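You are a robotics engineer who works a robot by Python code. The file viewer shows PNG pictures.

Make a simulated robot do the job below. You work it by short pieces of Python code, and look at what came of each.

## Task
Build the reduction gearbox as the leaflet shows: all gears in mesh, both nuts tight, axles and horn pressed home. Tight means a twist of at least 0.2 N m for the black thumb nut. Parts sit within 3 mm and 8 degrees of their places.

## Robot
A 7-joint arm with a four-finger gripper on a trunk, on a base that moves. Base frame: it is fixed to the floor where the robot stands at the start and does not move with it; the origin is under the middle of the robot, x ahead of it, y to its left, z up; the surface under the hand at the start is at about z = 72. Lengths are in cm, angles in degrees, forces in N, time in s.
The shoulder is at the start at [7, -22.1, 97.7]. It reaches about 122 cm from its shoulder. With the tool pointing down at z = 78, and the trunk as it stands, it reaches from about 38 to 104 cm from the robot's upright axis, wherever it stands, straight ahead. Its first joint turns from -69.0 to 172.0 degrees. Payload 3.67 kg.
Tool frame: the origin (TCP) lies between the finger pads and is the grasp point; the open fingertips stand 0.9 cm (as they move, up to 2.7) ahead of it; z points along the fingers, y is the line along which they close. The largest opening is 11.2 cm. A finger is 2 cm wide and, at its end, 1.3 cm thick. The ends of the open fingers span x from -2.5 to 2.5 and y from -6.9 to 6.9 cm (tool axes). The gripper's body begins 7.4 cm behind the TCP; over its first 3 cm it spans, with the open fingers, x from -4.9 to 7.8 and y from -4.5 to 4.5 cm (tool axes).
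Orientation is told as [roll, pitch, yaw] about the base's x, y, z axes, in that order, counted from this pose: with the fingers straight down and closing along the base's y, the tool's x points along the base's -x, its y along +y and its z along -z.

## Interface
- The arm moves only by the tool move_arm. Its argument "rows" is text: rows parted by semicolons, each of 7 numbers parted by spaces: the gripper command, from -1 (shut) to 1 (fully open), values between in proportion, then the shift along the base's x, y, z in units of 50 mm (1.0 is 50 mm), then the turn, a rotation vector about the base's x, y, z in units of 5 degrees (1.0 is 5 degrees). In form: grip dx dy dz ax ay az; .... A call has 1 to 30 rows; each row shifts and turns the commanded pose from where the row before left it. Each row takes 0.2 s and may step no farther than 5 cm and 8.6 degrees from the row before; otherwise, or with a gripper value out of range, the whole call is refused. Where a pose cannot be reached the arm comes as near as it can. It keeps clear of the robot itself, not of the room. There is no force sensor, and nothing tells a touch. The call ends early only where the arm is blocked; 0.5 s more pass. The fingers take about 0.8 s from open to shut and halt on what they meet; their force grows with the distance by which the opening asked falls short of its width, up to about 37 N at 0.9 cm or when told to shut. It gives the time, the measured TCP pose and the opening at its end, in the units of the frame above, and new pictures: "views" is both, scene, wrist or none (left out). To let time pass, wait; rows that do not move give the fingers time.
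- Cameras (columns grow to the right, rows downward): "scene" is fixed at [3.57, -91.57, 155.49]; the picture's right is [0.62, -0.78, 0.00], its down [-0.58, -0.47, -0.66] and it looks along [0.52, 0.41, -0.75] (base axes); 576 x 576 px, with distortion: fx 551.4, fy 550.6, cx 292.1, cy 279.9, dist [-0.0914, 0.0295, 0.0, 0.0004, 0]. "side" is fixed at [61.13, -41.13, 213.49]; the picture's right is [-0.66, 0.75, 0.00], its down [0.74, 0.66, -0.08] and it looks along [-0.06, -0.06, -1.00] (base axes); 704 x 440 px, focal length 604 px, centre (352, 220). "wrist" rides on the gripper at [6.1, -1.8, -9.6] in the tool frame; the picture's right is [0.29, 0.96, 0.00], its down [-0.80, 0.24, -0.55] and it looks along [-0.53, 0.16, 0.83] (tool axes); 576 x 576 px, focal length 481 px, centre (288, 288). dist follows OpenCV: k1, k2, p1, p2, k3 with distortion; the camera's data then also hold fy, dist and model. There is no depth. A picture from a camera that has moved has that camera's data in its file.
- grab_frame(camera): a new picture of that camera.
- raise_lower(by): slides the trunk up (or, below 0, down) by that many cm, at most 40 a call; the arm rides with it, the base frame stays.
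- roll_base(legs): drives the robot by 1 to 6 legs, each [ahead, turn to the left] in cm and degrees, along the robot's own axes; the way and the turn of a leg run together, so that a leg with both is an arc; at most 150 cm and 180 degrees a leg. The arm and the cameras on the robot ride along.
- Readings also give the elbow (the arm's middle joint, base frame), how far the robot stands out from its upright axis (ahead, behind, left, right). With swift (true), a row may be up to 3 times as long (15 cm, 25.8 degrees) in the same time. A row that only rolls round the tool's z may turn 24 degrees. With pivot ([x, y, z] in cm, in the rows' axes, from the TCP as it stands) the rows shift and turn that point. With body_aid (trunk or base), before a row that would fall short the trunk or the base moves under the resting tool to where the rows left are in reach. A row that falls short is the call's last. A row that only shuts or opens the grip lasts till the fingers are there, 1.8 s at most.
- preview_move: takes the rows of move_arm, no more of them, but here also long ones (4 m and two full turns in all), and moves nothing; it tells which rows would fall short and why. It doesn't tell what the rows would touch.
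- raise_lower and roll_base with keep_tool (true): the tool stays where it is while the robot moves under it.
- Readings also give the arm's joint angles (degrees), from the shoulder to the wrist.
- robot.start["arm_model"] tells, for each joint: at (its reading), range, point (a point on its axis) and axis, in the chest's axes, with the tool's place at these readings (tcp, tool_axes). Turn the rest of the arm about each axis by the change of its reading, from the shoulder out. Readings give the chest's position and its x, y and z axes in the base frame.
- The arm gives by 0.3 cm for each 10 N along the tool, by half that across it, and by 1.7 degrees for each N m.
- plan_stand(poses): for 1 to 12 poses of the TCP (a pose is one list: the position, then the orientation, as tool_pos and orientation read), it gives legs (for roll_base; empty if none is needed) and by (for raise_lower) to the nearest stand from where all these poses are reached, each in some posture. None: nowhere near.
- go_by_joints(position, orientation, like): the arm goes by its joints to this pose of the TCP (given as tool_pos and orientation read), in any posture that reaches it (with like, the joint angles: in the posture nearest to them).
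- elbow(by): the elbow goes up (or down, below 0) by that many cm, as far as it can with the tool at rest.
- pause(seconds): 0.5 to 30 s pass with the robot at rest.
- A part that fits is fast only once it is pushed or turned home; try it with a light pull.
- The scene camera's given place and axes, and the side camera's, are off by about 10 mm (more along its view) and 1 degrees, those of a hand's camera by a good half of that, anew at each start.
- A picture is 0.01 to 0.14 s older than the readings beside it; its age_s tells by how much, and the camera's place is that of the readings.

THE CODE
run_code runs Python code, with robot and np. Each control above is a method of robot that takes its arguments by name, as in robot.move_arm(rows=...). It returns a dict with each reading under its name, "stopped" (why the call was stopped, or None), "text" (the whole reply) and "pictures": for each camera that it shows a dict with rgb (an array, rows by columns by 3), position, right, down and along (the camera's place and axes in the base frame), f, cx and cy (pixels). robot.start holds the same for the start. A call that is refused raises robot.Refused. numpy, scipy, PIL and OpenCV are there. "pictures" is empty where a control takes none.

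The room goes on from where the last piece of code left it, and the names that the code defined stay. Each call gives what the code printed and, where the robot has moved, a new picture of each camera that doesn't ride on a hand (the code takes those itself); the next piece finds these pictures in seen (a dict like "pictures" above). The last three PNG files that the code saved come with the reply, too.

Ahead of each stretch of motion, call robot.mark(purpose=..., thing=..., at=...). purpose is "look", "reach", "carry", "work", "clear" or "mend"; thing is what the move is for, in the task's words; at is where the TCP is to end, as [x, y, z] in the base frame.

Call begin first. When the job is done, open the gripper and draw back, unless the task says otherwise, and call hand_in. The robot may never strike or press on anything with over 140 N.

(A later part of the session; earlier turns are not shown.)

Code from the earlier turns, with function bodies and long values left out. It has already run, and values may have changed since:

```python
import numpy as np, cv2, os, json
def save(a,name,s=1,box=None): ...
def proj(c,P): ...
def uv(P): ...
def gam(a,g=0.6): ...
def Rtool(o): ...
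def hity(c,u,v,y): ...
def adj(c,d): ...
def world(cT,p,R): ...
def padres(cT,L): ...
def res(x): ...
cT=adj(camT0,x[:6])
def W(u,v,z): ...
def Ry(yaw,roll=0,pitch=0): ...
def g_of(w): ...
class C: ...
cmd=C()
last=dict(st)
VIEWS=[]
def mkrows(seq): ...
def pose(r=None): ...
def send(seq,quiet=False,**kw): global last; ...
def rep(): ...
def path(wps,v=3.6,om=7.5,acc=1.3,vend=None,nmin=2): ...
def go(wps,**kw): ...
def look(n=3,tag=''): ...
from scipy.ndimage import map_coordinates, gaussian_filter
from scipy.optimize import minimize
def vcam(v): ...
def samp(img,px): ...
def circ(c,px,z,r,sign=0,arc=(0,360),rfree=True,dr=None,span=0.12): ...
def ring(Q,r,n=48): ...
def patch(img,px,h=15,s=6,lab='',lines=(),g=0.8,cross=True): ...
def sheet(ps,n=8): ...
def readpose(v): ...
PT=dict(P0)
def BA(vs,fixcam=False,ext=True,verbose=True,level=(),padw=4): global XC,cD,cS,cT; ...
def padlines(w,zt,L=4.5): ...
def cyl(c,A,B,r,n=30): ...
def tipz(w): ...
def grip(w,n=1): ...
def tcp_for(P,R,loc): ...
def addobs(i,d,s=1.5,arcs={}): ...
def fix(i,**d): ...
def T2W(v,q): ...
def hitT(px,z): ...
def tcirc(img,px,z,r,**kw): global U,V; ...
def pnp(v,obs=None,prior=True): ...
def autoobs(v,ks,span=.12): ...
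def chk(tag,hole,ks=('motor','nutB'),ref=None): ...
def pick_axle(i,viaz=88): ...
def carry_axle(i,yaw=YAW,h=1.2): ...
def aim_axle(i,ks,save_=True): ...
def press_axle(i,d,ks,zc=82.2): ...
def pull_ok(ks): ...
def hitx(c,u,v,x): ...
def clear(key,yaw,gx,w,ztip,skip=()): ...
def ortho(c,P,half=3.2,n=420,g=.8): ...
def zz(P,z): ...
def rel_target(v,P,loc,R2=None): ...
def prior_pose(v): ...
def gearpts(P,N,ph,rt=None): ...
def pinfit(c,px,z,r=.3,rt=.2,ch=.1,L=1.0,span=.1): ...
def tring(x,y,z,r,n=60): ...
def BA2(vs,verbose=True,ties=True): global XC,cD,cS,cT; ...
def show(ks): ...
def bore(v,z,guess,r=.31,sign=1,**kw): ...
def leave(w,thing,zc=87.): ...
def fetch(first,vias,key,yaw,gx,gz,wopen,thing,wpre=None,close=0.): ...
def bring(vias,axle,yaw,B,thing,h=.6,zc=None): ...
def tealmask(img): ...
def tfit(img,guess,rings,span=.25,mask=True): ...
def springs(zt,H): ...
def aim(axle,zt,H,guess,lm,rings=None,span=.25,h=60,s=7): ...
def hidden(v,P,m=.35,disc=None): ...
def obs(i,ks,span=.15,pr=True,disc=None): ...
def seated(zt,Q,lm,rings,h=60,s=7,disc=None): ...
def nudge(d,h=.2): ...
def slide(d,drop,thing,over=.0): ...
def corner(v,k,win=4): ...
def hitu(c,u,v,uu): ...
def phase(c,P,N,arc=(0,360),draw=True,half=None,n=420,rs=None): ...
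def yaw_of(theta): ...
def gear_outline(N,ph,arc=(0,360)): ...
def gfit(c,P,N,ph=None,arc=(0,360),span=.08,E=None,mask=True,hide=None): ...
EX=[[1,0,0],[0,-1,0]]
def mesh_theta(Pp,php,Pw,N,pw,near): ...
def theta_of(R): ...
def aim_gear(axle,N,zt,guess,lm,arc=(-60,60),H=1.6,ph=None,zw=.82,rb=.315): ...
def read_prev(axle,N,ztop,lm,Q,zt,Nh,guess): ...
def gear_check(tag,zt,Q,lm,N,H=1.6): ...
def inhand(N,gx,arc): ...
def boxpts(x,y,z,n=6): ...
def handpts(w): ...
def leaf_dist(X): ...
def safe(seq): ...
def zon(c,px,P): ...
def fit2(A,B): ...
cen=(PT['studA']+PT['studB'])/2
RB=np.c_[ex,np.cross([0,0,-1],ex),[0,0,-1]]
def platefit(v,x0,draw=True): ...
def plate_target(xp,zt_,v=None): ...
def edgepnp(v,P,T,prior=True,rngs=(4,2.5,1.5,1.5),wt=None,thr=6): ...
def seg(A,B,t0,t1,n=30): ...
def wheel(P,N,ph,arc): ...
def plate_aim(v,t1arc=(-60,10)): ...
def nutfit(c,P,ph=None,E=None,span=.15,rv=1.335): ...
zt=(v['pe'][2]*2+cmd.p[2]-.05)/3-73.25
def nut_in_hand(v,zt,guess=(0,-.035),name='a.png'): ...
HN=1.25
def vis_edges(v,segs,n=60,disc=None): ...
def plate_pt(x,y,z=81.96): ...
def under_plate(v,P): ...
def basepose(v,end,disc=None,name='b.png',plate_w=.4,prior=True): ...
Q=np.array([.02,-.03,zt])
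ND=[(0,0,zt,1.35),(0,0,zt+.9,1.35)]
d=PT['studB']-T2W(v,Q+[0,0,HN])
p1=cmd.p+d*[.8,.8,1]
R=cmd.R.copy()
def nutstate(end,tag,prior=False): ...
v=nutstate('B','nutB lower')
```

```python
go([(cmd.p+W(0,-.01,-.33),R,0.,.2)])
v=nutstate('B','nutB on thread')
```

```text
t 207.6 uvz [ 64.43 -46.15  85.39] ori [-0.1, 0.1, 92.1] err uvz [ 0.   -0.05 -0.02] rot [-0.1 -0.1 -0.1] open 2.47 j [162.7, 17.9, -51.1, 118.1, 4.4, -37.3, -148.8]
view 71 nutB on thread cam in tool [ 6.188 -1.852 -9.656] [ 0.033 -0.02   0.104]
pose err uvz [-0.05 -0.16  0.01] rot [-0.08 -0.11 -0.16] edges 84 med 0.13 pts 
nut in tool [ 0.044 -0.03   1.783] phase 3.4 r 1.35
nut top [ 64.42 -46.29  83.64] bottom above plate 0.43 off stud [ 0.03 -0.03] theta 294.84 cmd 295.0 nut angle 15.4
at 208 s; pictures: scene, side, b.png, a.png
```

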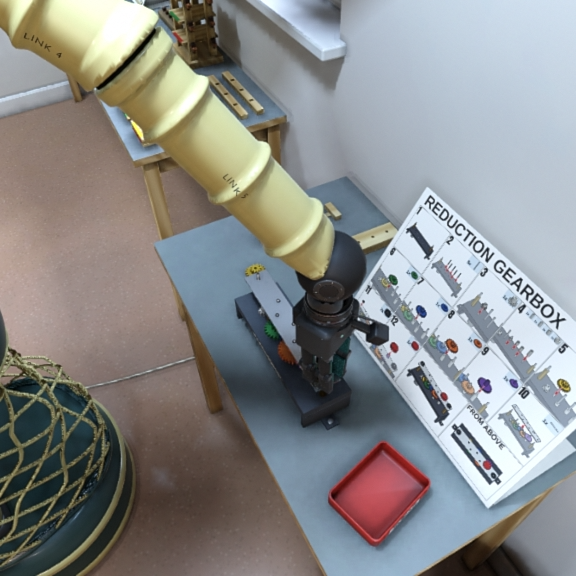

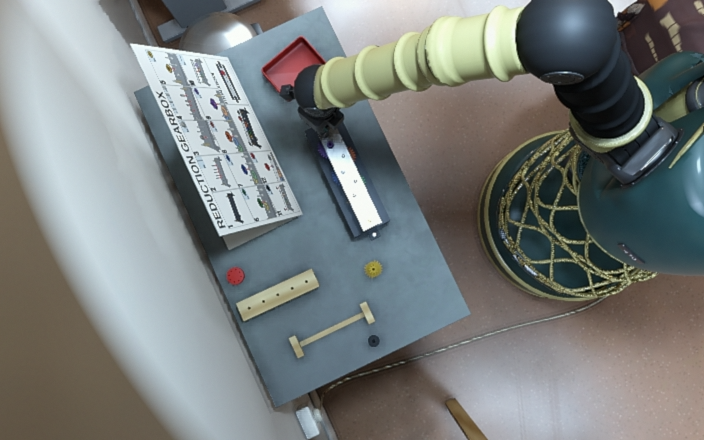

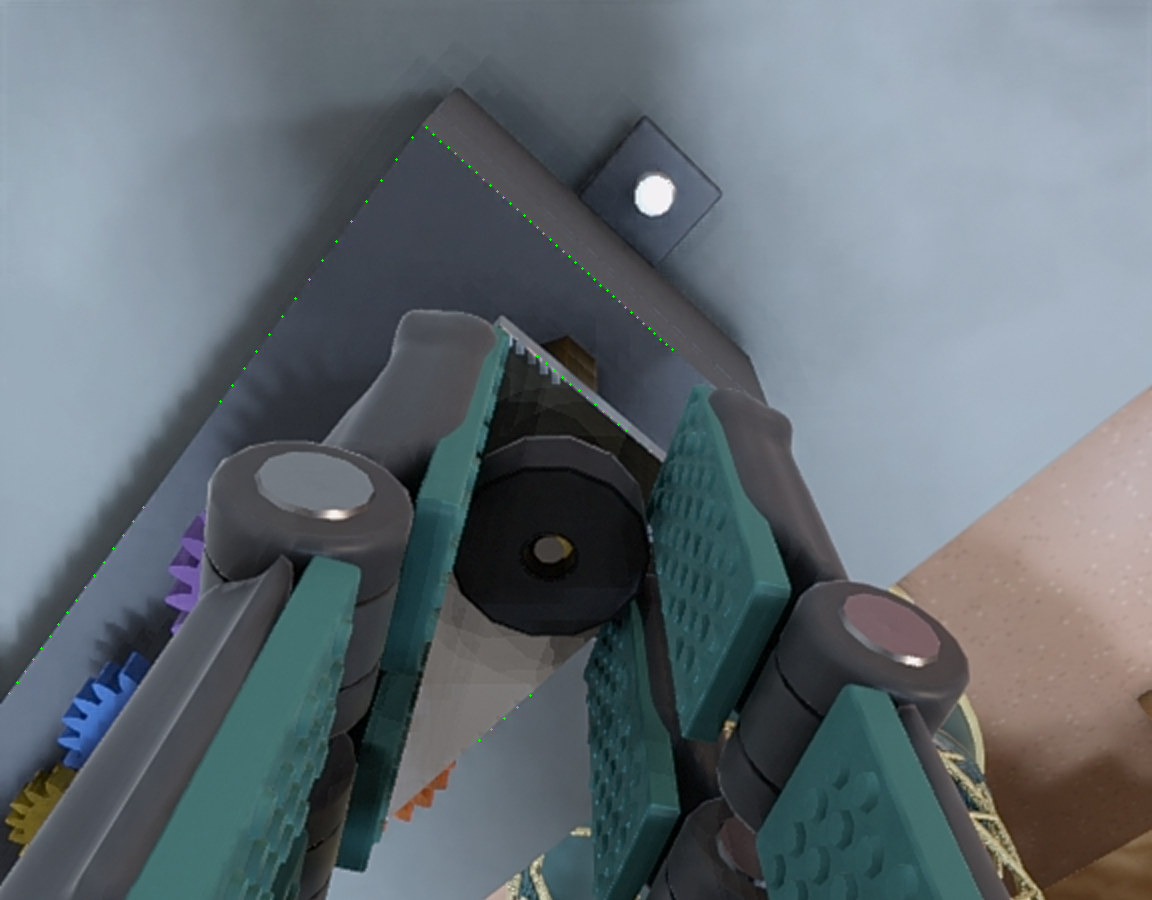

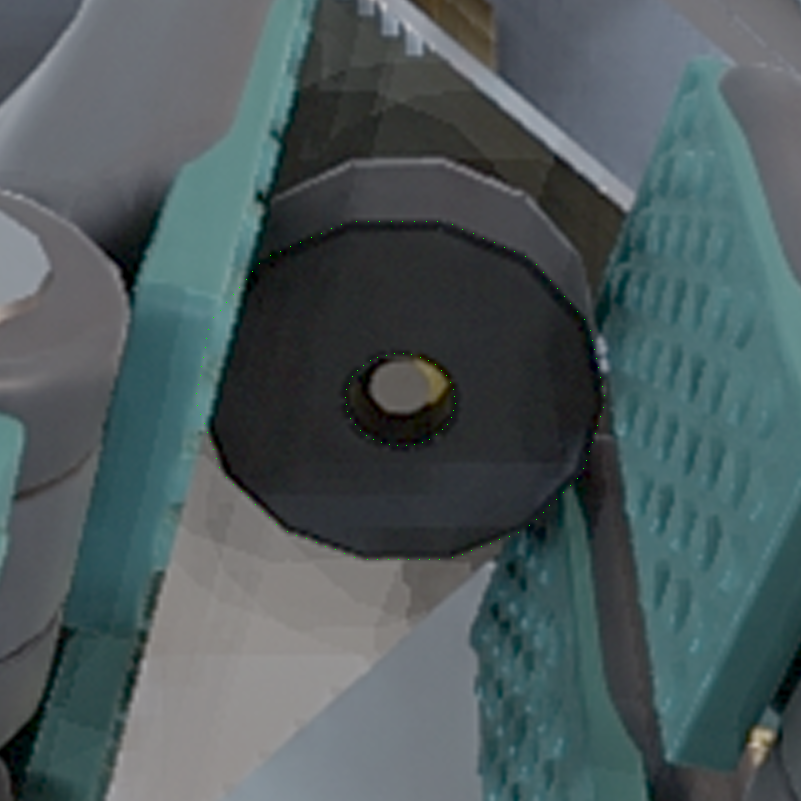

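```python
go([(cmd.p+W(-.01,0,-.27),R,0.,.2)])
v=nutstate('B','nutB on thread 2')
```

```text
t 208.3 uvz [ 64.43 -46.15  85.39] ori [-0.1, 0.1, 92.1] err uvz [ 0.01 -0.05  0.25] rot [-0.1 -0.1 -0.1] open 2.47 j [162.8, 18.0, -51.1, 118.1, 4.3, -37.3, -148.8]
view 72 nutB on thread 2 cam in tool [ 6.188 -1.842 -9.656] [0.091 0.    0.109]
pose err uvz [-0.05 -0.16  0.28] rot [-0.09 -0.14 -0.16] edges 85 med 0.13 pts 
nut in tool [ 0.049 -0.028  1.783] phase 3.4 r 1.347
nut top [ 64.42 -46.29  83.64] bottom above plate 0.428 off stud [ 0.02 -0.03] theta 294.84 cmd 295.0 nut angle 15.4
at 208 s; pictures: scene, side, b.png, a.png
```

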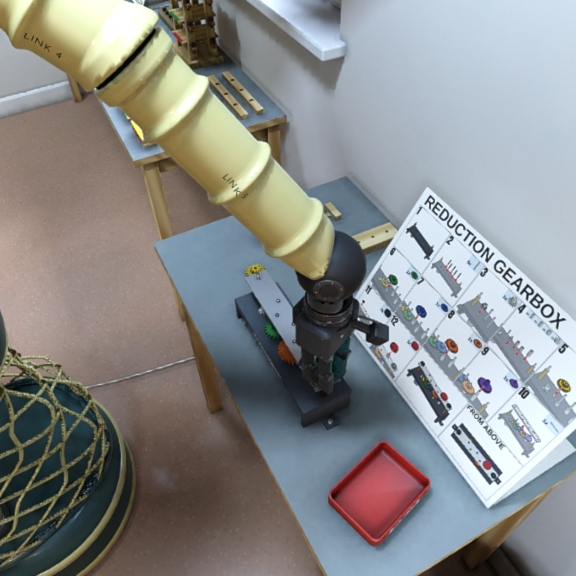

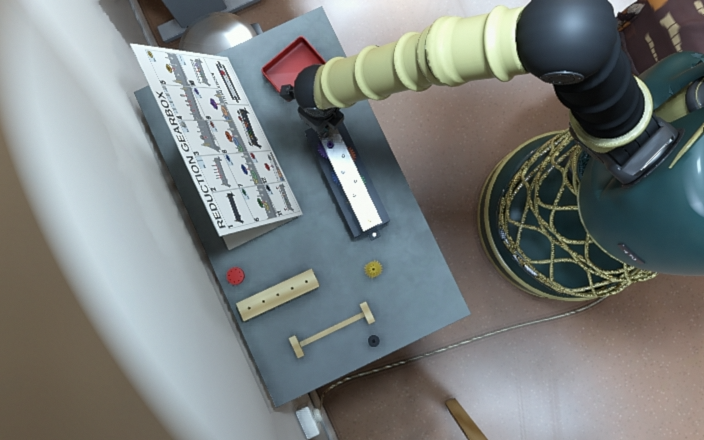

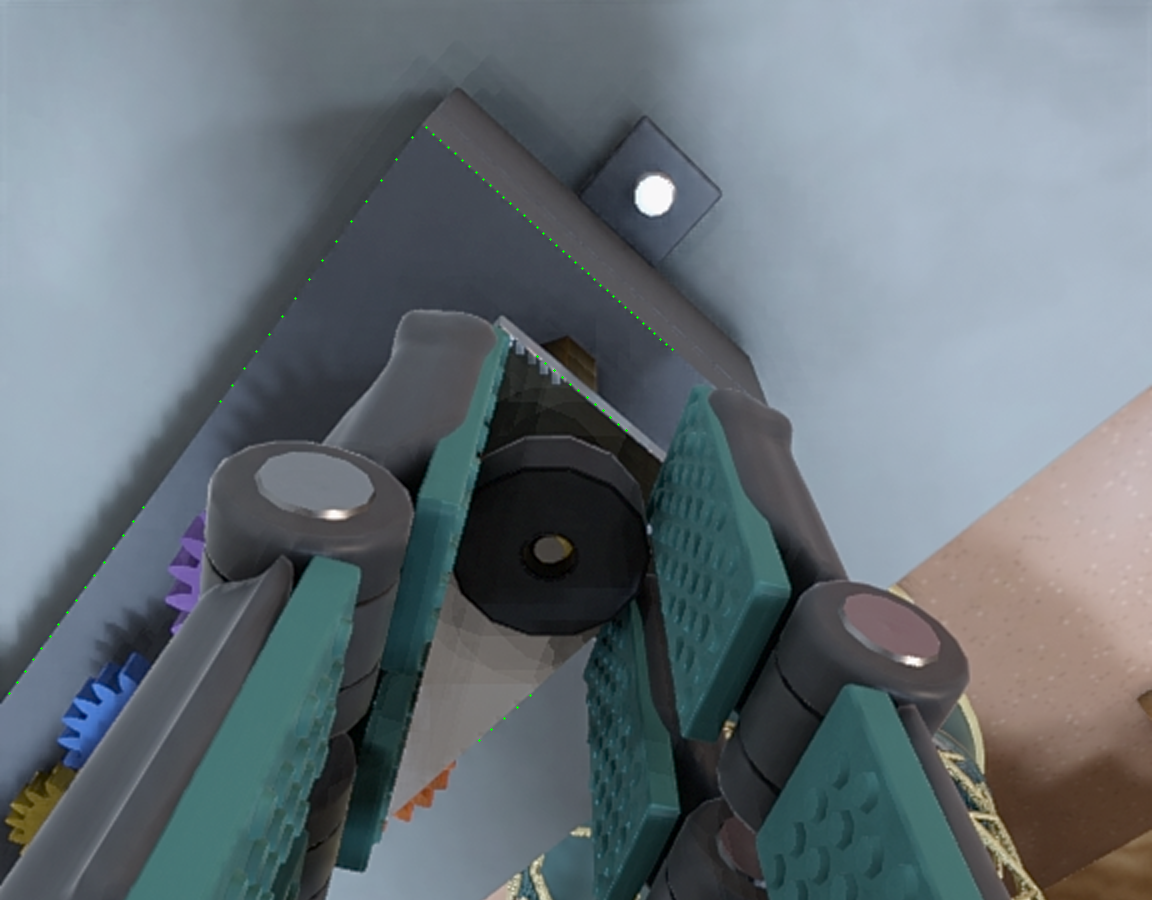

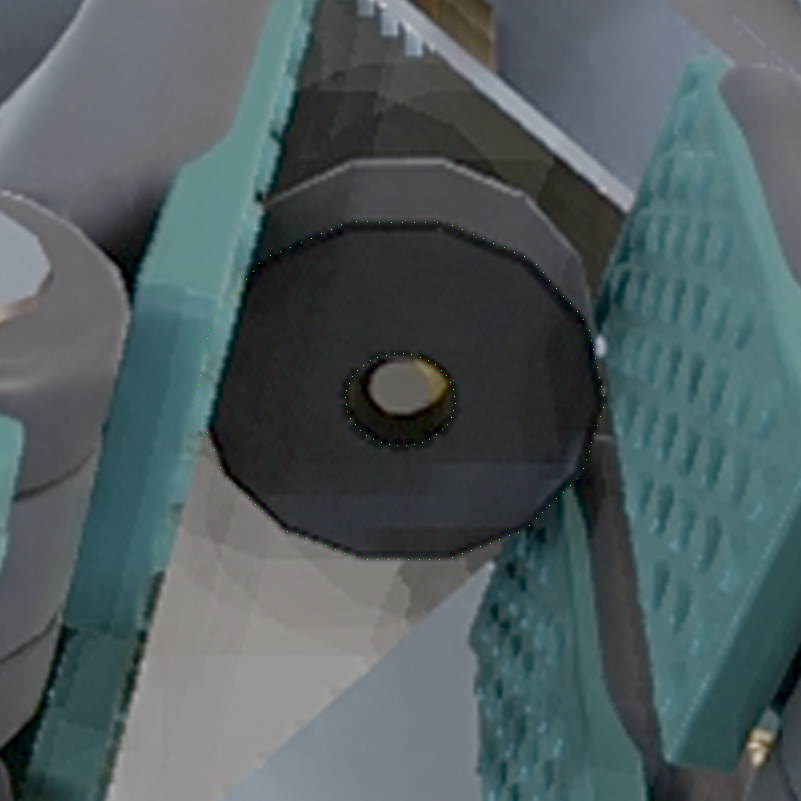

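```python
import inspect
print(cmd.p, theta_of(cmd.R), cmd.w)
print({k:last[k] for k in last if k not in ('pictures','text')})
```

```text
[ 41.51592751 -67.45988818  85.14364178] 294.99999999999994 0.0
{'stopped': None, 'time': 208.3, 'tool_pos': [41.51, -67.51, 85.39], 'orientation': [-0.1, 0.1, 92.1], 'opening': 2.47, 'joint angles': [162.8, 18.0, -51.1, 118.1, 4.3, -37.3, -148.8], 'elbow': [23.82, -40.87, 143.5], "joints allow a turn about the tool's z of": [360.0, -40.0], 'trunk travel left (down, up)': [-42.5, 41.5], 'robot x, y, heading': [0.02, 0.08, 0.1], 'stands out': [48.1, 28.0, 30.0, 76.2], 'chest position': [0.09, -0.06, 97.73], 'chest axes': [[1.0, -0.0001, 0.0004], [0.0001, 1.0, 0.0001], [-0.0004, -0.0001, 1.0]]}
at 208 s; pictures: none, as the robot has not moved
```

```python
def roll_rows(dth,om=22.,acc=7.):
    """eased steps (deg) that sum to dth"""
    A=abs(dth); n=2
    while True:
        k=np.arange(n); s=np.minimum(np.minimum((k+1)*acc,(n-k)*acc),om)
        if s.sum()>=A: break
        n+=1
    return np.sign(dth)*s*A/s.sum()
def roll_seq(p0,th0,th1,w,p1=None,om=22.,acc=7.):
    """pure rolls; any small shift rides on the slow first and last rows"""
    st=roll_rows(th1-th0,om,acc); th=th0+np.cumsum(st); p1=p0 if p1 is None else p1
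    slow=[i for i,s in enumerate(st) if abs(s)<8.3]
    seq=[];p=np.array(p0,float)
    for i,t in enumerate(th):
        if i in slow: p=p+(p1-p0)/len(slow)
        seq.append((p.copy(),Ry(yaw_of(t)),w))
    return seq
TH=295.
seq=roll_seq(cmd.p,TH,-10.,0.,cmd.p+[0,0,-.05])
print(len(seq)); print(robot.preview_move(rows=mkrows(seq))['text'][:600])
robot.mark(purpose='work',thing='black thumb nut',at=seq[-1][0].round(1).tolist())
send(seq); TH=-10.
print(last['joint angles'],last["joints allow a turn about the tool's z of"])
v=nutstate('B','nutB stroke 1')
```

```text
17
every row is in reach
t 212.1 uvz [ 64.37 -46.28  85.36] ori [0.1, 0.1, 147.1] err uvz [-0.04 -0.18  0.27] rot [-0.14 -0.03 -0.1 ] open 2.47 j [111.3, -3.7, -85.8, 118.1, 72.3, -77.7, 101.0]
[111.3, -3.7, -85.8, 118.1, 72.3, -77.7, 101.0] [70.0, -340.0]
view 73 nutB stroke 1 cam in tool [ 5.984 -1.879 -9.633] [ 0.073  0.038 -0.031]
pose err uvz [-0.05 -0.18  0.3 ] rot [-0.12 -0.08 -0.05] edges 66 med 0.24 pts 
nut in tool [ 0.047 -0.024  1.783] phase 6.6 r 1.345
nut top [ 64.42 -46.26  83.61] bottom above plate 0.398 off stud [ 0.03 -0.  ] theta 349.95 cmd 350.0 nut angle 22.3
at 212 s; pictures: scene, side, b.png, a.png
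```

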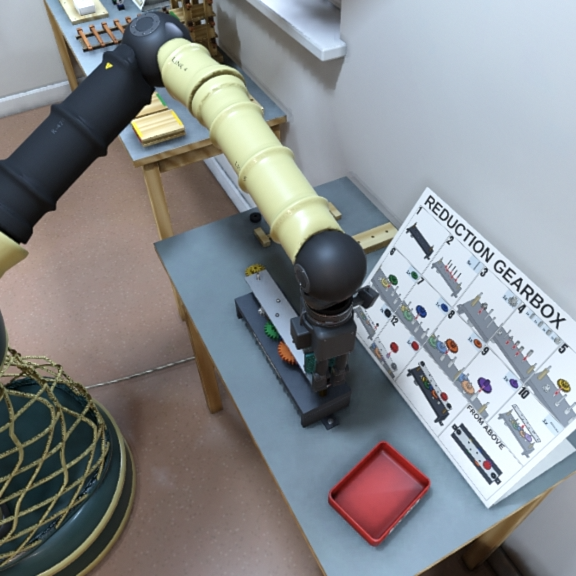

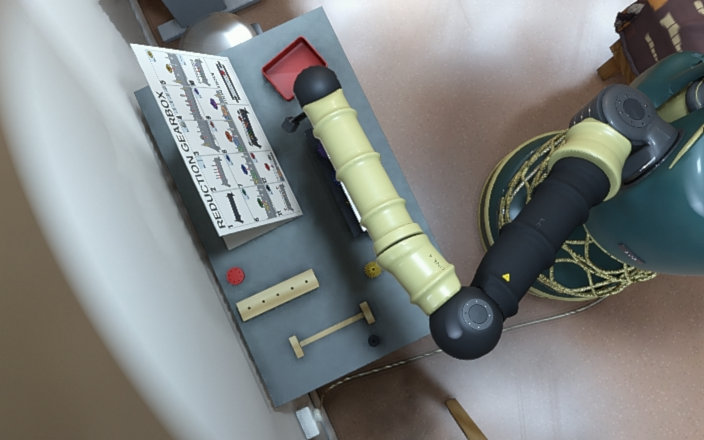

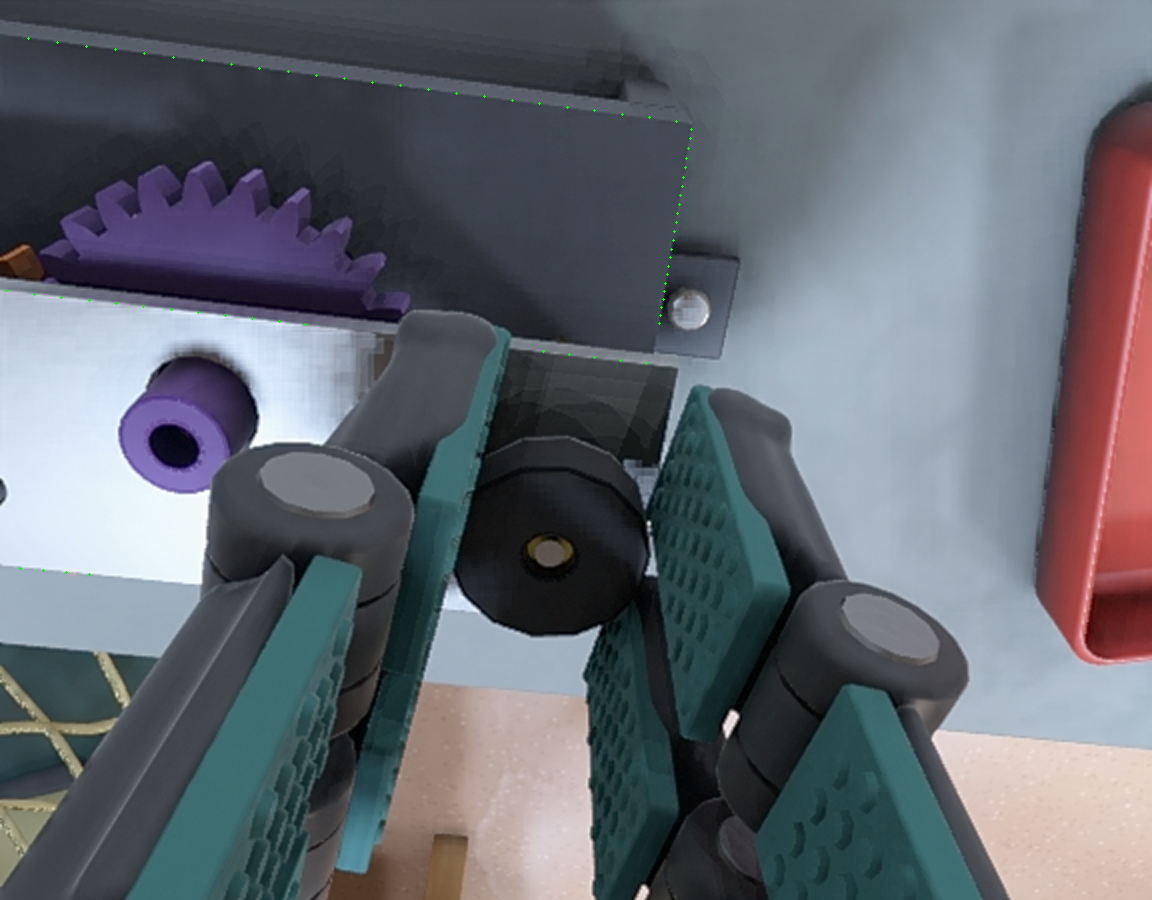

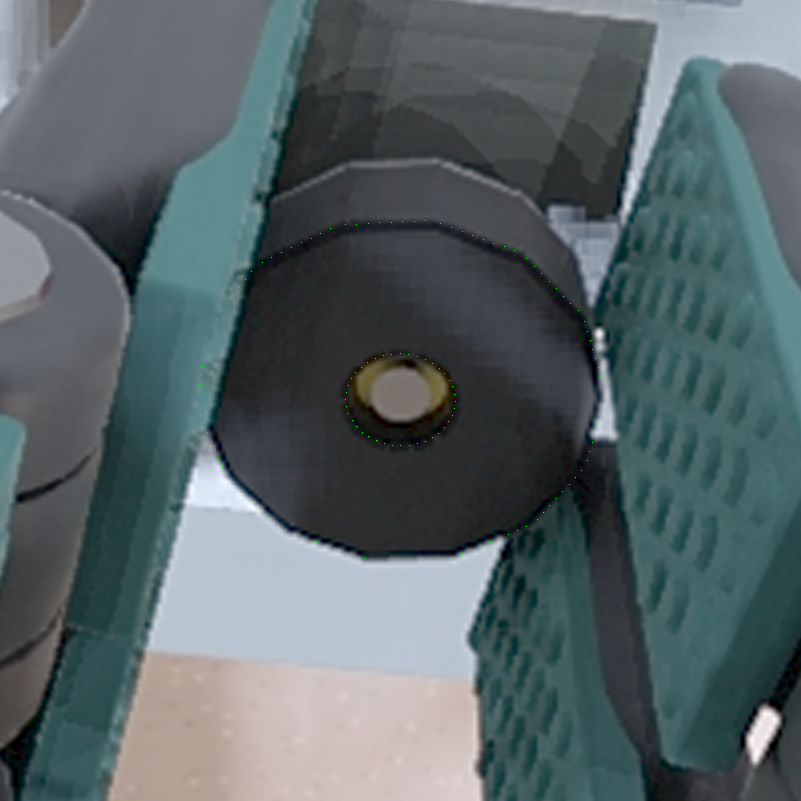

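```python
ims=[]
for i in (71,72,73):
    vv=VIEWS[i]; px=proj(cT,np.array([.04,-.03,1.783]))[0]
    ims.append(patch(vv['rgb'],px,h=22,s=10,cross=False,g=.6)); print(i,vv['tag'])
save(np.hstack([np.array(a) for a in ims]),'a.png')
```

```text
71 nutB on thread
72 nutB on thread 2
73 nutB stroke 1
at 212 s; pictures: a.png
```

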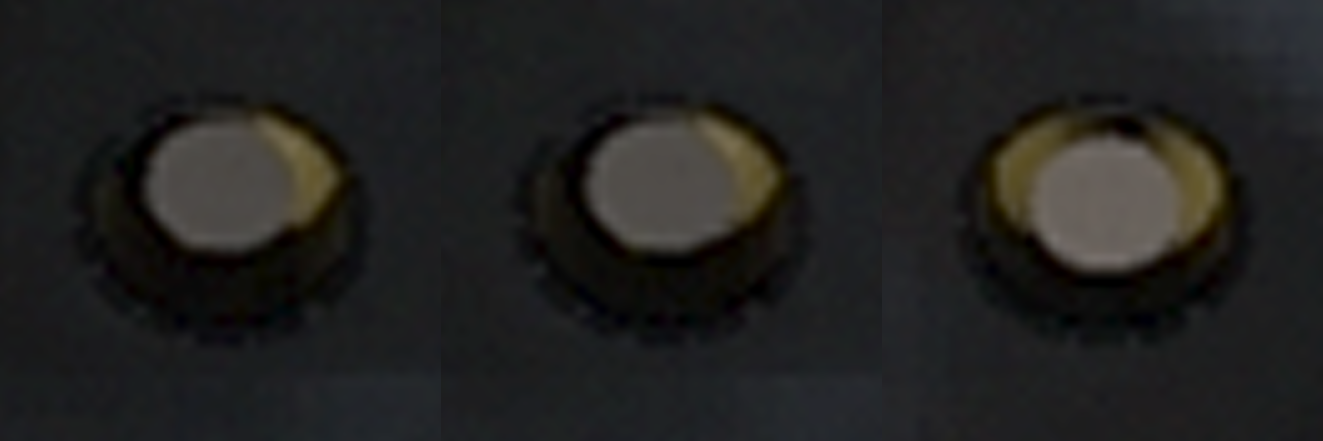

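```python
def stud_in_nut(v,P,show=False):
    """height of the stud's tip over the nut's top, from the parallax of the two centres (tool frame)"""
    I=gaussian_filter(v['rgb'].astype(float),(.5,.5,0)); b=np.linspace(0,2*np.pi,48,endpoint=False); Bn=np.c_[np.cos(b),np.sin(b),0*b]
    def ctr(x): return P+np.array([0,0,-x[0]])+x[1]*np.array([.3,.954,0])
    def sc_(x):
        C=ctr(x); r=x[2]; d=samp(I,proj(cT,C+(r-.02)*Bn))-samp(I,proj(cT,C+(r+.02)*Bn)); return -np.mean(np.sqrt(np.maximum(d[:,2],0)+1))
    b0=min(([h,l,r] for h in np.arange(-.4,.5,.04) for l in(-.04,0,.04) for r in(.17,.2)),key=sc_)
    x=minimize(sc_,b0,method='Nelder-Mead',options=dict(initial_simplex=np.array(b0)+np.r_[np.zeros((1,3)),np.diag([.03,.02,.01])],xatol=1e-4,fatol=1e-5)).x
    return x,proj(cT,ctr(x)+x[2]*Bn)
for i in (71,72,73):
    P,ph,r=nut_in_hand(VIEWS[i],1.783,Q[:2],name=None); print(i,stud_in_nut(VIEWS[i],P)[0].round(3))
def nut2(end,tag,ztg,name='a.png'):
    """nut on its stud: tool height from the stud's axis, depth of the stud's tip, angle"""
    v=look(tag=tag); basepose(v,end,ND,prior=False,name=None)
    zs=v['pe'][2]-PT['stud'+end][2]
    P,ph,r=nut_in_hand(v,ztg,Q[:2],name=None)
    for it in range(2):
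        x,L=stud_in_nut(v,P); z=zs+x[0]
        ct=dict(cT); ct['rgb']=v['rgb']; d=P-cT['position']; P0=cT['position']+d*(z-cT['position'][2])/d[2]
        P,ph,r,L2=nutfit(ct,P0,E=EX,span=.04)
    x,L=stud_in_nut(v,P)
    v['nut']=(P,ph,r,x); top=PT['stud'+end][2]-x[0]
    print('tip over nut top %.3f side %.3f r %.3f | nut top %.3f gap %.3f | in tool'%(x[0],x[1],x[2],top,top-HN-81.96),P.round(3),'r %.3f phase %.1f'%(r,ph),'| theta %.2f cmd %.2f read %.2f'%(theta_of(v['Re']),theta_of(cmd.R),theta_of(v['R'])))
    if name: save(patch(v['rgb'],proj(cT,P)[0],h=100,s=4,lines=[L,L2],cross=False,g=.5),name)
    return v
CB=W(64.42,-46.18,0)
def regrip(C,z,th_new,wopen=3.2):
    global TH
    p=zz(C,z); R0=cmd.R.copy()
    seq=[(p,R0,wopen)]+roll_seq(p,TH,th_new,wopen,om=23.5,acc=8.)
    seq+=[(p,seq[-1][1],0.)]
    TH=th_new; return seq
seq=regrip(CB,85.28,-10+12*360/14)
print(robot.preview_move(rows=mkrows(seq))['text'][:300])
robot.mark(purpose='work',thing='black thumb nut',at=seq[-1][0].round(1).tolist())
send(seq)
v=nut2('B','nutB regrip 1',1.7)
```

```text
nut in tool [ 0.046 -0.029  1.783] phase 3.5 r 1.35
71 [-0.173  0.016  0.212]
nut in tool [ 0.046 -0.029  1.783] phase 3.1 r 1.348
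72 [-0.172  0.015  0.212]
nut in tool [ 0.047 -0.023  1.783] phase 4.0 r 1.346
73 [-0.067 -0.003  0.2  ]
every row is in reach
t 216.4 uvz [ 64.37 -46.36  85.16] ori [0.0, 0.0, 95.8] err uvz [-0.05 -0.18 -0.12] rot [0.   0.   0.03] open 2.43 j [163.0, 18.2, -50.9, 118.1, 3.6, -37.3, -151.9]
view 74 nutB regrip 1 cam in tool [ 5.934 -1.92  -9.54 ] [-0.019 -0.004 -0.006]
pose err uvz [-0.05 -0.1  -0.14] rot [0.01 0.01 0.01] edges 82 med 0.13 pts 
nut in tool [-0.042 -0.018  1.7  ] phase 25.1 r 1.356
tip over nut top -0.070 side 0.005 r 0.202 | nut top 83.559 gap 0.349 | in tool [ 0.031 -0.041  1.582] r 1.340 phase 0.2 | theta 298.58 cmd 298.57 read 298.60
at 216 s; pictures: scene, side, a.png
```

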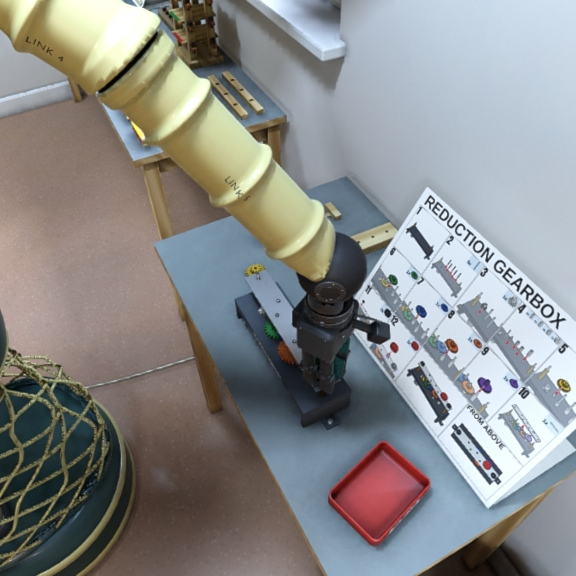

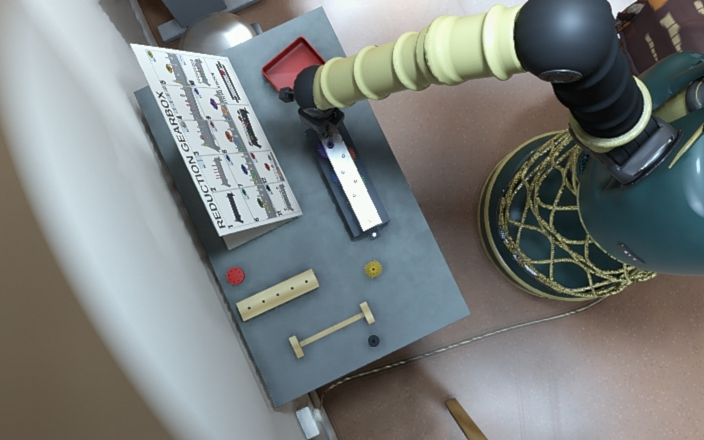

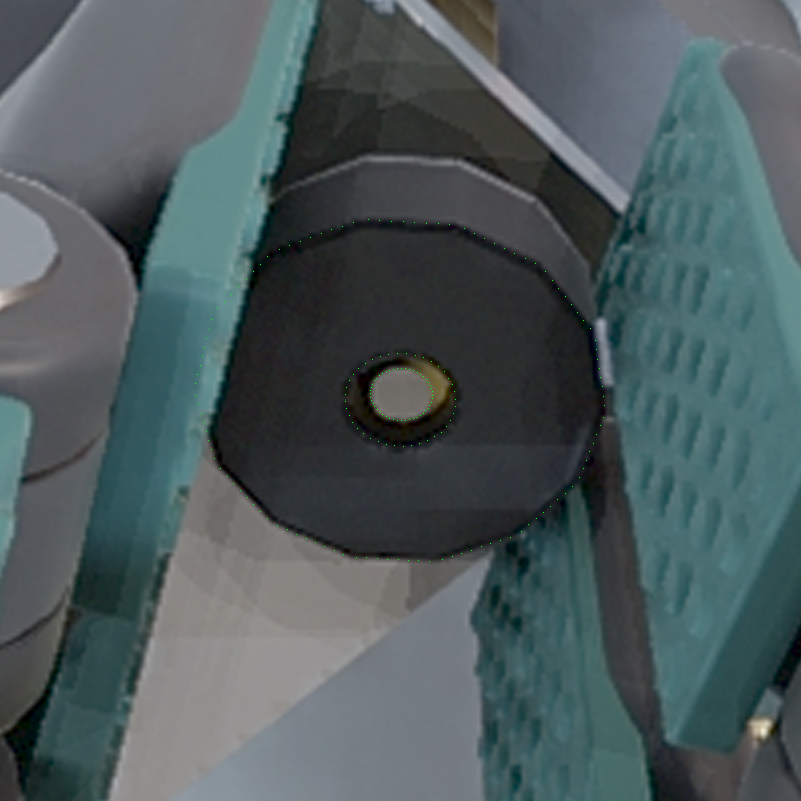

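```python
def stroke(th1,dz=-.12,om=23.,acc=8.):
    global TH
    seq=roll_seq(cmd.p,TH,th1,0.,cmd.p+[0,0,dz],om=om,acc=acc); TH=th1; return seq
seq=stroke(TH-360,-.1)
print(robot.preview_move(rows=mkrows(seq))['text'][:300])
robot.mark(purpose='work',thing='black thumb nut',at=seq[-1][0].round(1).tolist())
send(seq)
v=nut2('B','nutB stroke 2',1.58)
```

```text
every row is in reach
t 220.4 uvz [ 64.47 -46.18  85.12] ori [-0.1, 0.1, 95.3] err uvz [ 0.05 -0.   -0.06] rot [-0.09 -0.11 -0.47] open 2.42 j [105.7, -3.9, -89.7, 118.2, 75.9, -83.3, 151.1]
view 75 nutB stroke 2 cam in tool [ 6.012 -1.75  -9.526] [ 0.084  0.03  -0.059]
pose err uvz [-0.06 -0.09 -0.11] rot [-0.1  -0.15 -0.39] edges 82 med 0.14 pts 
nut in tool [ 0.004 -0.036  1.58 ] phase 3.4 r 1.307
tip over nut top -0.018 side 0.018 r 0.205 | nut top 83.507 gap 0.297 | in tool [ 0.014 -0.04   1.566] r 1.305 phase 3.7 | theta 298.19 cmd 298.57 read 298.10
at 220 s; pictures: scene, side, a.png
```

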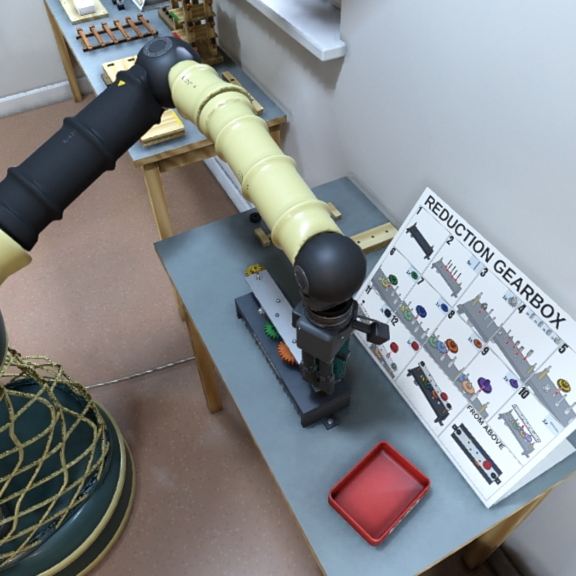

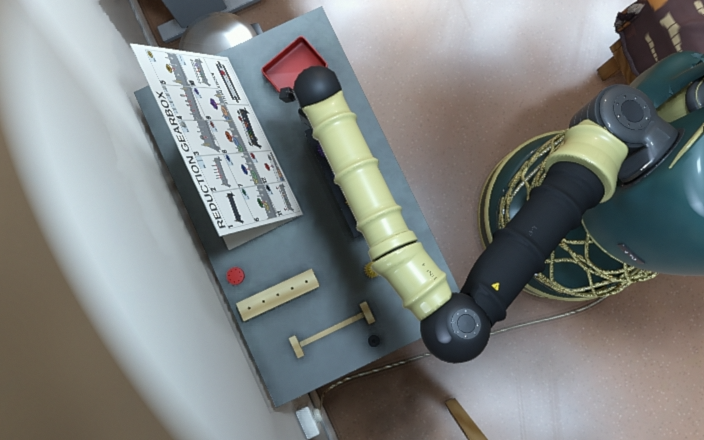

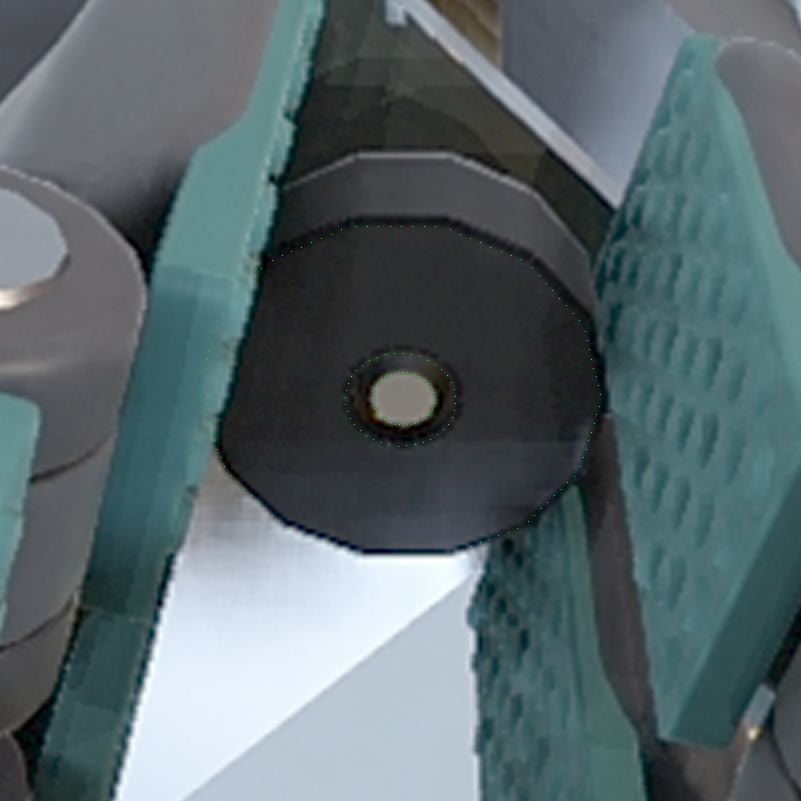

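```python
def nutfit2(c,P,ph=None,span=.15,rv=1.345):
    E=EX
    I=gaussian_filter(gam(c['rgb'],.55).astype(float),(.6,.6,0)); M=tealmask(c['rgb']); dr=.9*np.linalg.norm(P-c['position'])/c['f']
    a=np.arange(15)*2*np.pi/14; Vx=rv*np.c_[np.cos(a),np.sin(a)]; t=np.linspace(.08,.92,8)[:,None]
    O=np.vstack([Vx[i]+t*(Vx[i+1]-Vx[i]) for i in range(14)]); Nn=np.repeat(np.c_[np.cos(a[:14]+np.pi/14),np.sin(a[:14]+np.pi/14)],8,0)
    def pts(x):
        a=np.radians(x[2]); Rm=np.array([[np.cos(a),-np.sin(a)],[np.sin(a),np.cos(a)]])
        return P+((O*x[3])@Rm.T+x[:2])@E,(Nn@Rm.T)@E
    def sc_(x):
        X,n=pts(np.array(x)); px=proj(c,X); ok=(samp(M,px)<.01)
        g=np.maximum((samp(I,proj(c,X+dr*n))-samp(I,proj(c,X-dr*n))).sum(1),0); return -np.sum(ok*np.sqrt(g+1))/len(g)+((x[3]-1)/.03)**2*.2
    g=np.linspace(-span,span,9); rng=np.linspace(0,360/14,8,endpoint=False) if ph is None else [ph]
    b0=min(([a_,b_,p,1.] for a_ in g for b_ in g for p in rng),key=sc_)
    x=minimize(sc_,b0,method='Nelder-Mead',options=dict(initial_simplex=np.array(b0)+np.r_[np.zeros((1,4)),np.diag([.02,.02,2,.01])],xatol=1e-3,fatol=1e-4)).x
    return P+x[:2]@E,x[2]%(360/14),x[3]*rv,proj(c,pts(x)[0])
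def nutmeas(v,end,ztg,name='a.png'):
    ct=dict(cT); ct['rgb']=v['rgb']; zs=v['pe'][2]-PT['stud'+end][2]
    P,ph,r,L2=nutfit2(ct,np.array([Q[0],Q[1],ztg]))
    x,L=stud_in_nut(v,P); z=zs+x[0]
    d=P-cT['position']; P0=cT['position']+d*(z-cT['position'][2])/d[2]
    P,ph,r,L2=nutfit2(ct,P0,span=.04); x,L=stud_in_nut(v,P)
    v['nut']=(P,ph,r,x); top=PT['stud'+end][2]-x[0]
    print('tip over nut top %.3f side %.3f r %.3f | nut top %.3f gap %.3f | in tool'%(x[0],x[1],x[2],top,top-HN-81.96),P.round(3),'r %.3f phase %.1f'%(r,ph),'| theta %.2f cmd %.2f read %.2f'%(theta_of(v['Re']),theta_of(v['cR']),theta_of(v['R'])))
    if name: save(patch(v['rgb'],proj(cT,P)[0],h=100,s=4,lines=[L,L2],cross=False,g=.5),name)
def nut2(end,tag,ztg,name='a.png'):
    v=look(tag=tag); basepose(v,end,ND,prior=False,name=None); nutmeas(v,end,ztg,name); return v
for i,z in ((71,1.78),(72,1.78),(73,1.78),(74,1.6),(75,1.6)): nutmeas(VIEWS[i],'B',z)
```

```text
tip over nut top -0.163 side 0.016 r 0.211 | nut top 83.652 gap 0.442 | in tool [ 0.062 -0.033  1.767] r 1.347 phase 3.5 | theta 294.84 cmd 295.00 read 294.90
tip over nut top -0.161 side 0.015 r 0.211 | nut top 83.650 gap 0.440 | in tool [ 0.061 -0.033  1.77 ] r 1.347 phase 3.2 | theta 294.84 cmd 295.00 read 294.90
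tip over nut top -0.055 side 0.000 r 0.201 | nut top 83.544 gap 0.334 | in tool [ 0.015 -0.019  1.846] r 1.353 phase 4.7 | theta 349.95 cmd 350.00 read 349.90
tip over nut top -0.059 side 0.001 r 0.202 | nut top 83.549 gap 0.339 | in tool [ 0.034 -0.038  1.591] r 1.346 phase 0.2 | theta 298.58 cmd 298.57 read 298.60
tip over nut top 0.040 side 0.001 r 0.205 | nut top 83.449 gap 0.239 | in tool [ 0.02  -0.023  1.623] r 1.353 phase 4.9 | theta 298.19 cmd 298.57 read 298.10
at 220 s; pictures: a.png
```

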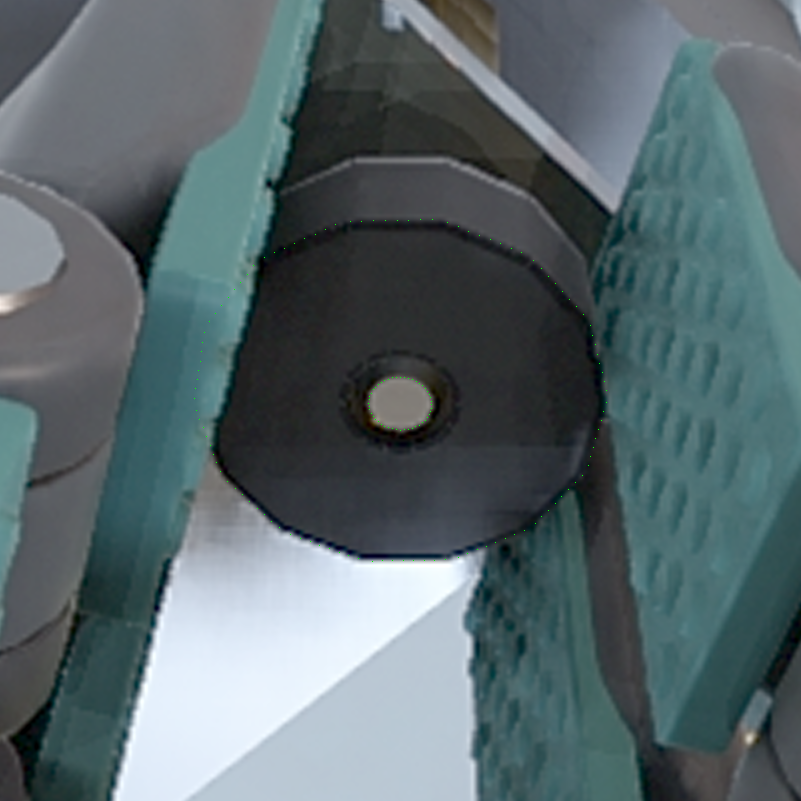

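```python
def turn_more(C,z,dth=360.,dz=-.1,th_start=298.57):
    global TH
    p=zz(C,z); seq=regrip(C,z,th_start)
    s2=roll_seq(p,TH,TH-dth,0.,p+[0,0,dz],om=23.,acc=8.); TH=TH-dth
    robot.mark(purpose='work',thing='black thumb nut',at=s2[-1][0].round(1).tolist())
    send(seq,quiet=True); 
    if not last['stopped']: send(s2)
turn_more(CB,85.24)
v=nut2('B','nutB stroke 3',1.7)
```

```text
t 229.8 uvz [ 64.39 -46.26  84.9 ] ori [0.0, 0.1, 95.7] err uvz [-0.03 -0.08 -0.24] rot [-0.1  -0.01 -0.07] open 2.33 j [105.1, -3.9, -90.0, 118.3, 76.3, -83.7, 150.6]
view 76 nutB stroke 3 cam in tool [ 6.077 -1.918 -9.649] [0.082 0.077 0.088]
pose err uvz [-0.05 -0.08 -0.2 ] rot [-0.13 -0.05 -0.13] edges 76 med 0.13 pts 
tip over nut top 0.138 side -0.003 r 0.203 | nut top 83.351 gap 0.141 | in tool [ 0.046 -0.028  1.587] r 1.350 phase 10.3 | theta 298.44 cmd 298.57 read 298.50
at 230 s; pictures: scene, side, a.png
```

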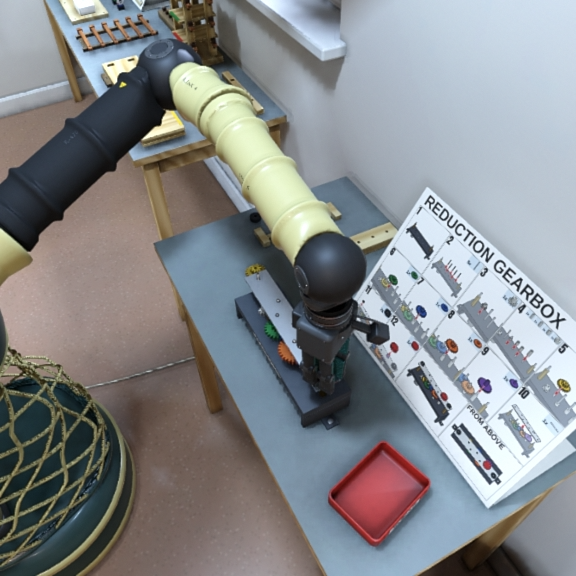

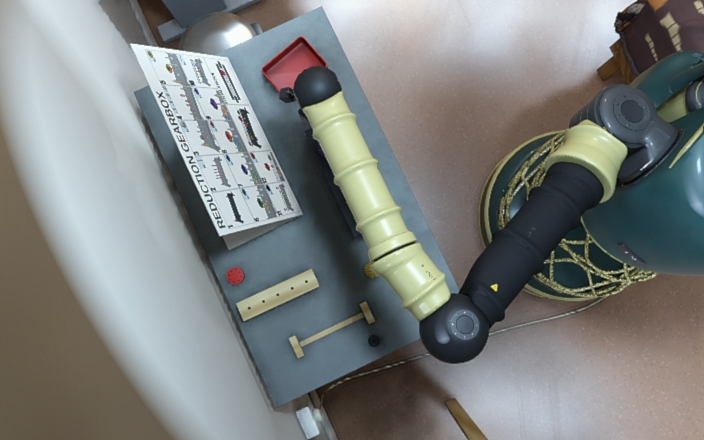

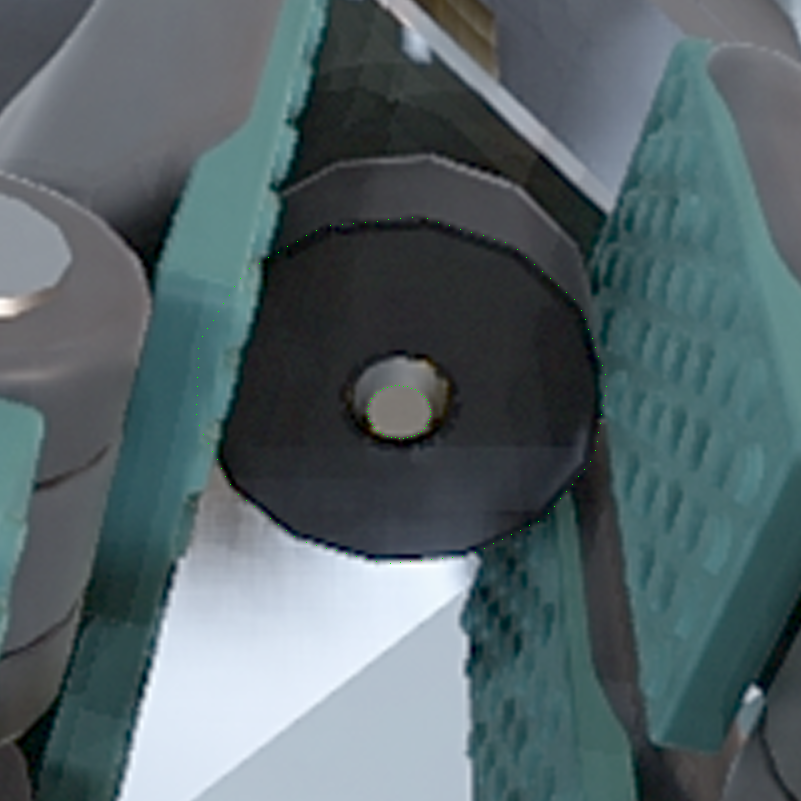

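```python
turn_more(CB,85.22)
v=nut2('B','nutB stroke 4',1.7)
```

```text
t 238.8 uvz [ 64.48 -46.38  85.06] ori [-0.3, 0.0, 95.7] err uvz [ 0.06 -0.2  -0.06] rot [ 0.03 -0.3  -0.07] open 2.33 j [104.9, -3.9, -90.3, 118.3, 76.5, -84.1, 150.6]
view 77 nutB stroke 4 cam in tool [ 5.911 -1.883 -9.68 ] [-0.001  0.165  0.133]
pose err uvz [-0.05 -0.09 -0.01] rot [-0.03 -0.3  -0.16] edges 76 med 0.13 pts 
tip over nut top 0.246 side 0.008 r 0.202 | nut top 83.244 gap 0.034 | in tool [ 0.056 -0.043  1.862] r 1.345 phase 12.9 | theta 298.41 cmd 298.57 read 298.50
at 239 s; pictures: scene, side, a.png
```

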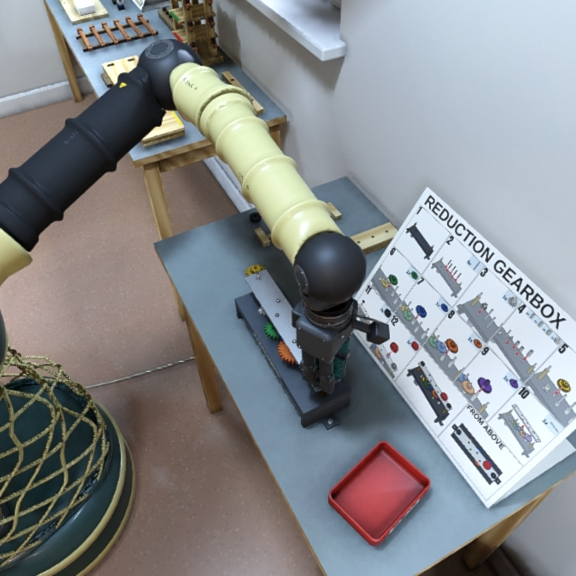

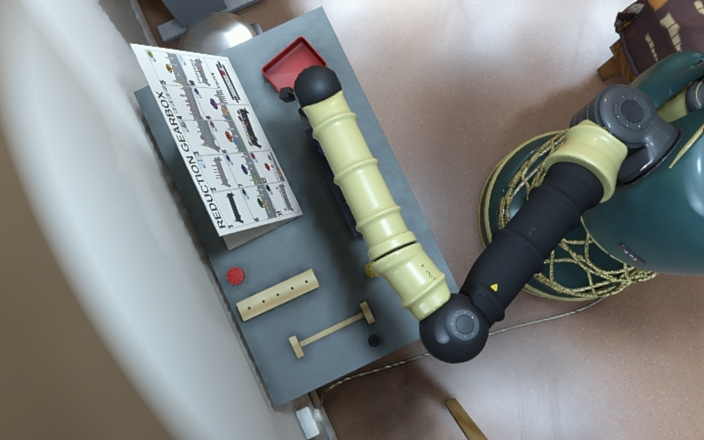

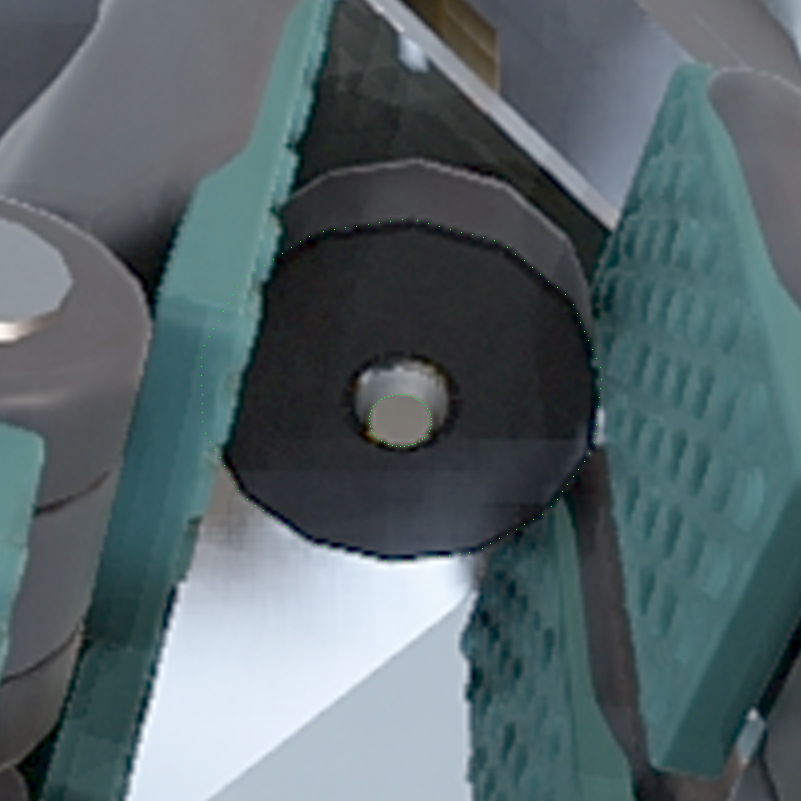

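```python
def snug(end,dth,tag,om=14.,dz=None):
    global TH
    dz=-dth/3600 if dz is None else dz
    seq=roll_seq(cmd.p,TH,TH-dth,0.,cmd.p+[0,0,dz],om=om,acc=7.); TH-=dth
    send(seq); v=nut2(end,tag,1.75)
    lag=(theta_of(v['Re'])-theta_of(v['cR'])+180)%360-180; print('lag %.2f'%lag); return v
seq=regrip(CB,85.14,TH+10*360/14)
robot.mark(purpose='work',thing='black thumb nut',at=seq[-1][0].round(1).tolist())
send(seq,quiet=True)
v=snug('B',80,'nutB snug 1')
```

```text
t 245.0 uvz [ 64.51 -46.25  85.23] ori [0.2, 0.0, -86.9] err uvz [ 0.09 -0.07  0.11] rot [ 0.01 -0.2   0.19] open 2.28 j [125.6, -1.2, -75.3, 118.1, 62.1, -63.6, -18.6]
view 78 nutB snug 1 cam in tool [ 6.238 -1.982 -9.577] [0.086 0.014 0.122]
pose err uvz [-0.01 -0.09  0.07] rot [-0.01 -0.18  0.15] edges 42 med 0.24 pts 
tip over nut top 0.267 side 0.005 r 0.203 | nut top 83.222 gap 0.012 | in tool [ 0.034 -0.033  1.961] r 1.353 phase 10.3 | theta 115.86 cmd 115.71 read 115.90
lag 0.15
at 245 s; pictures: scene, side, a.png
```

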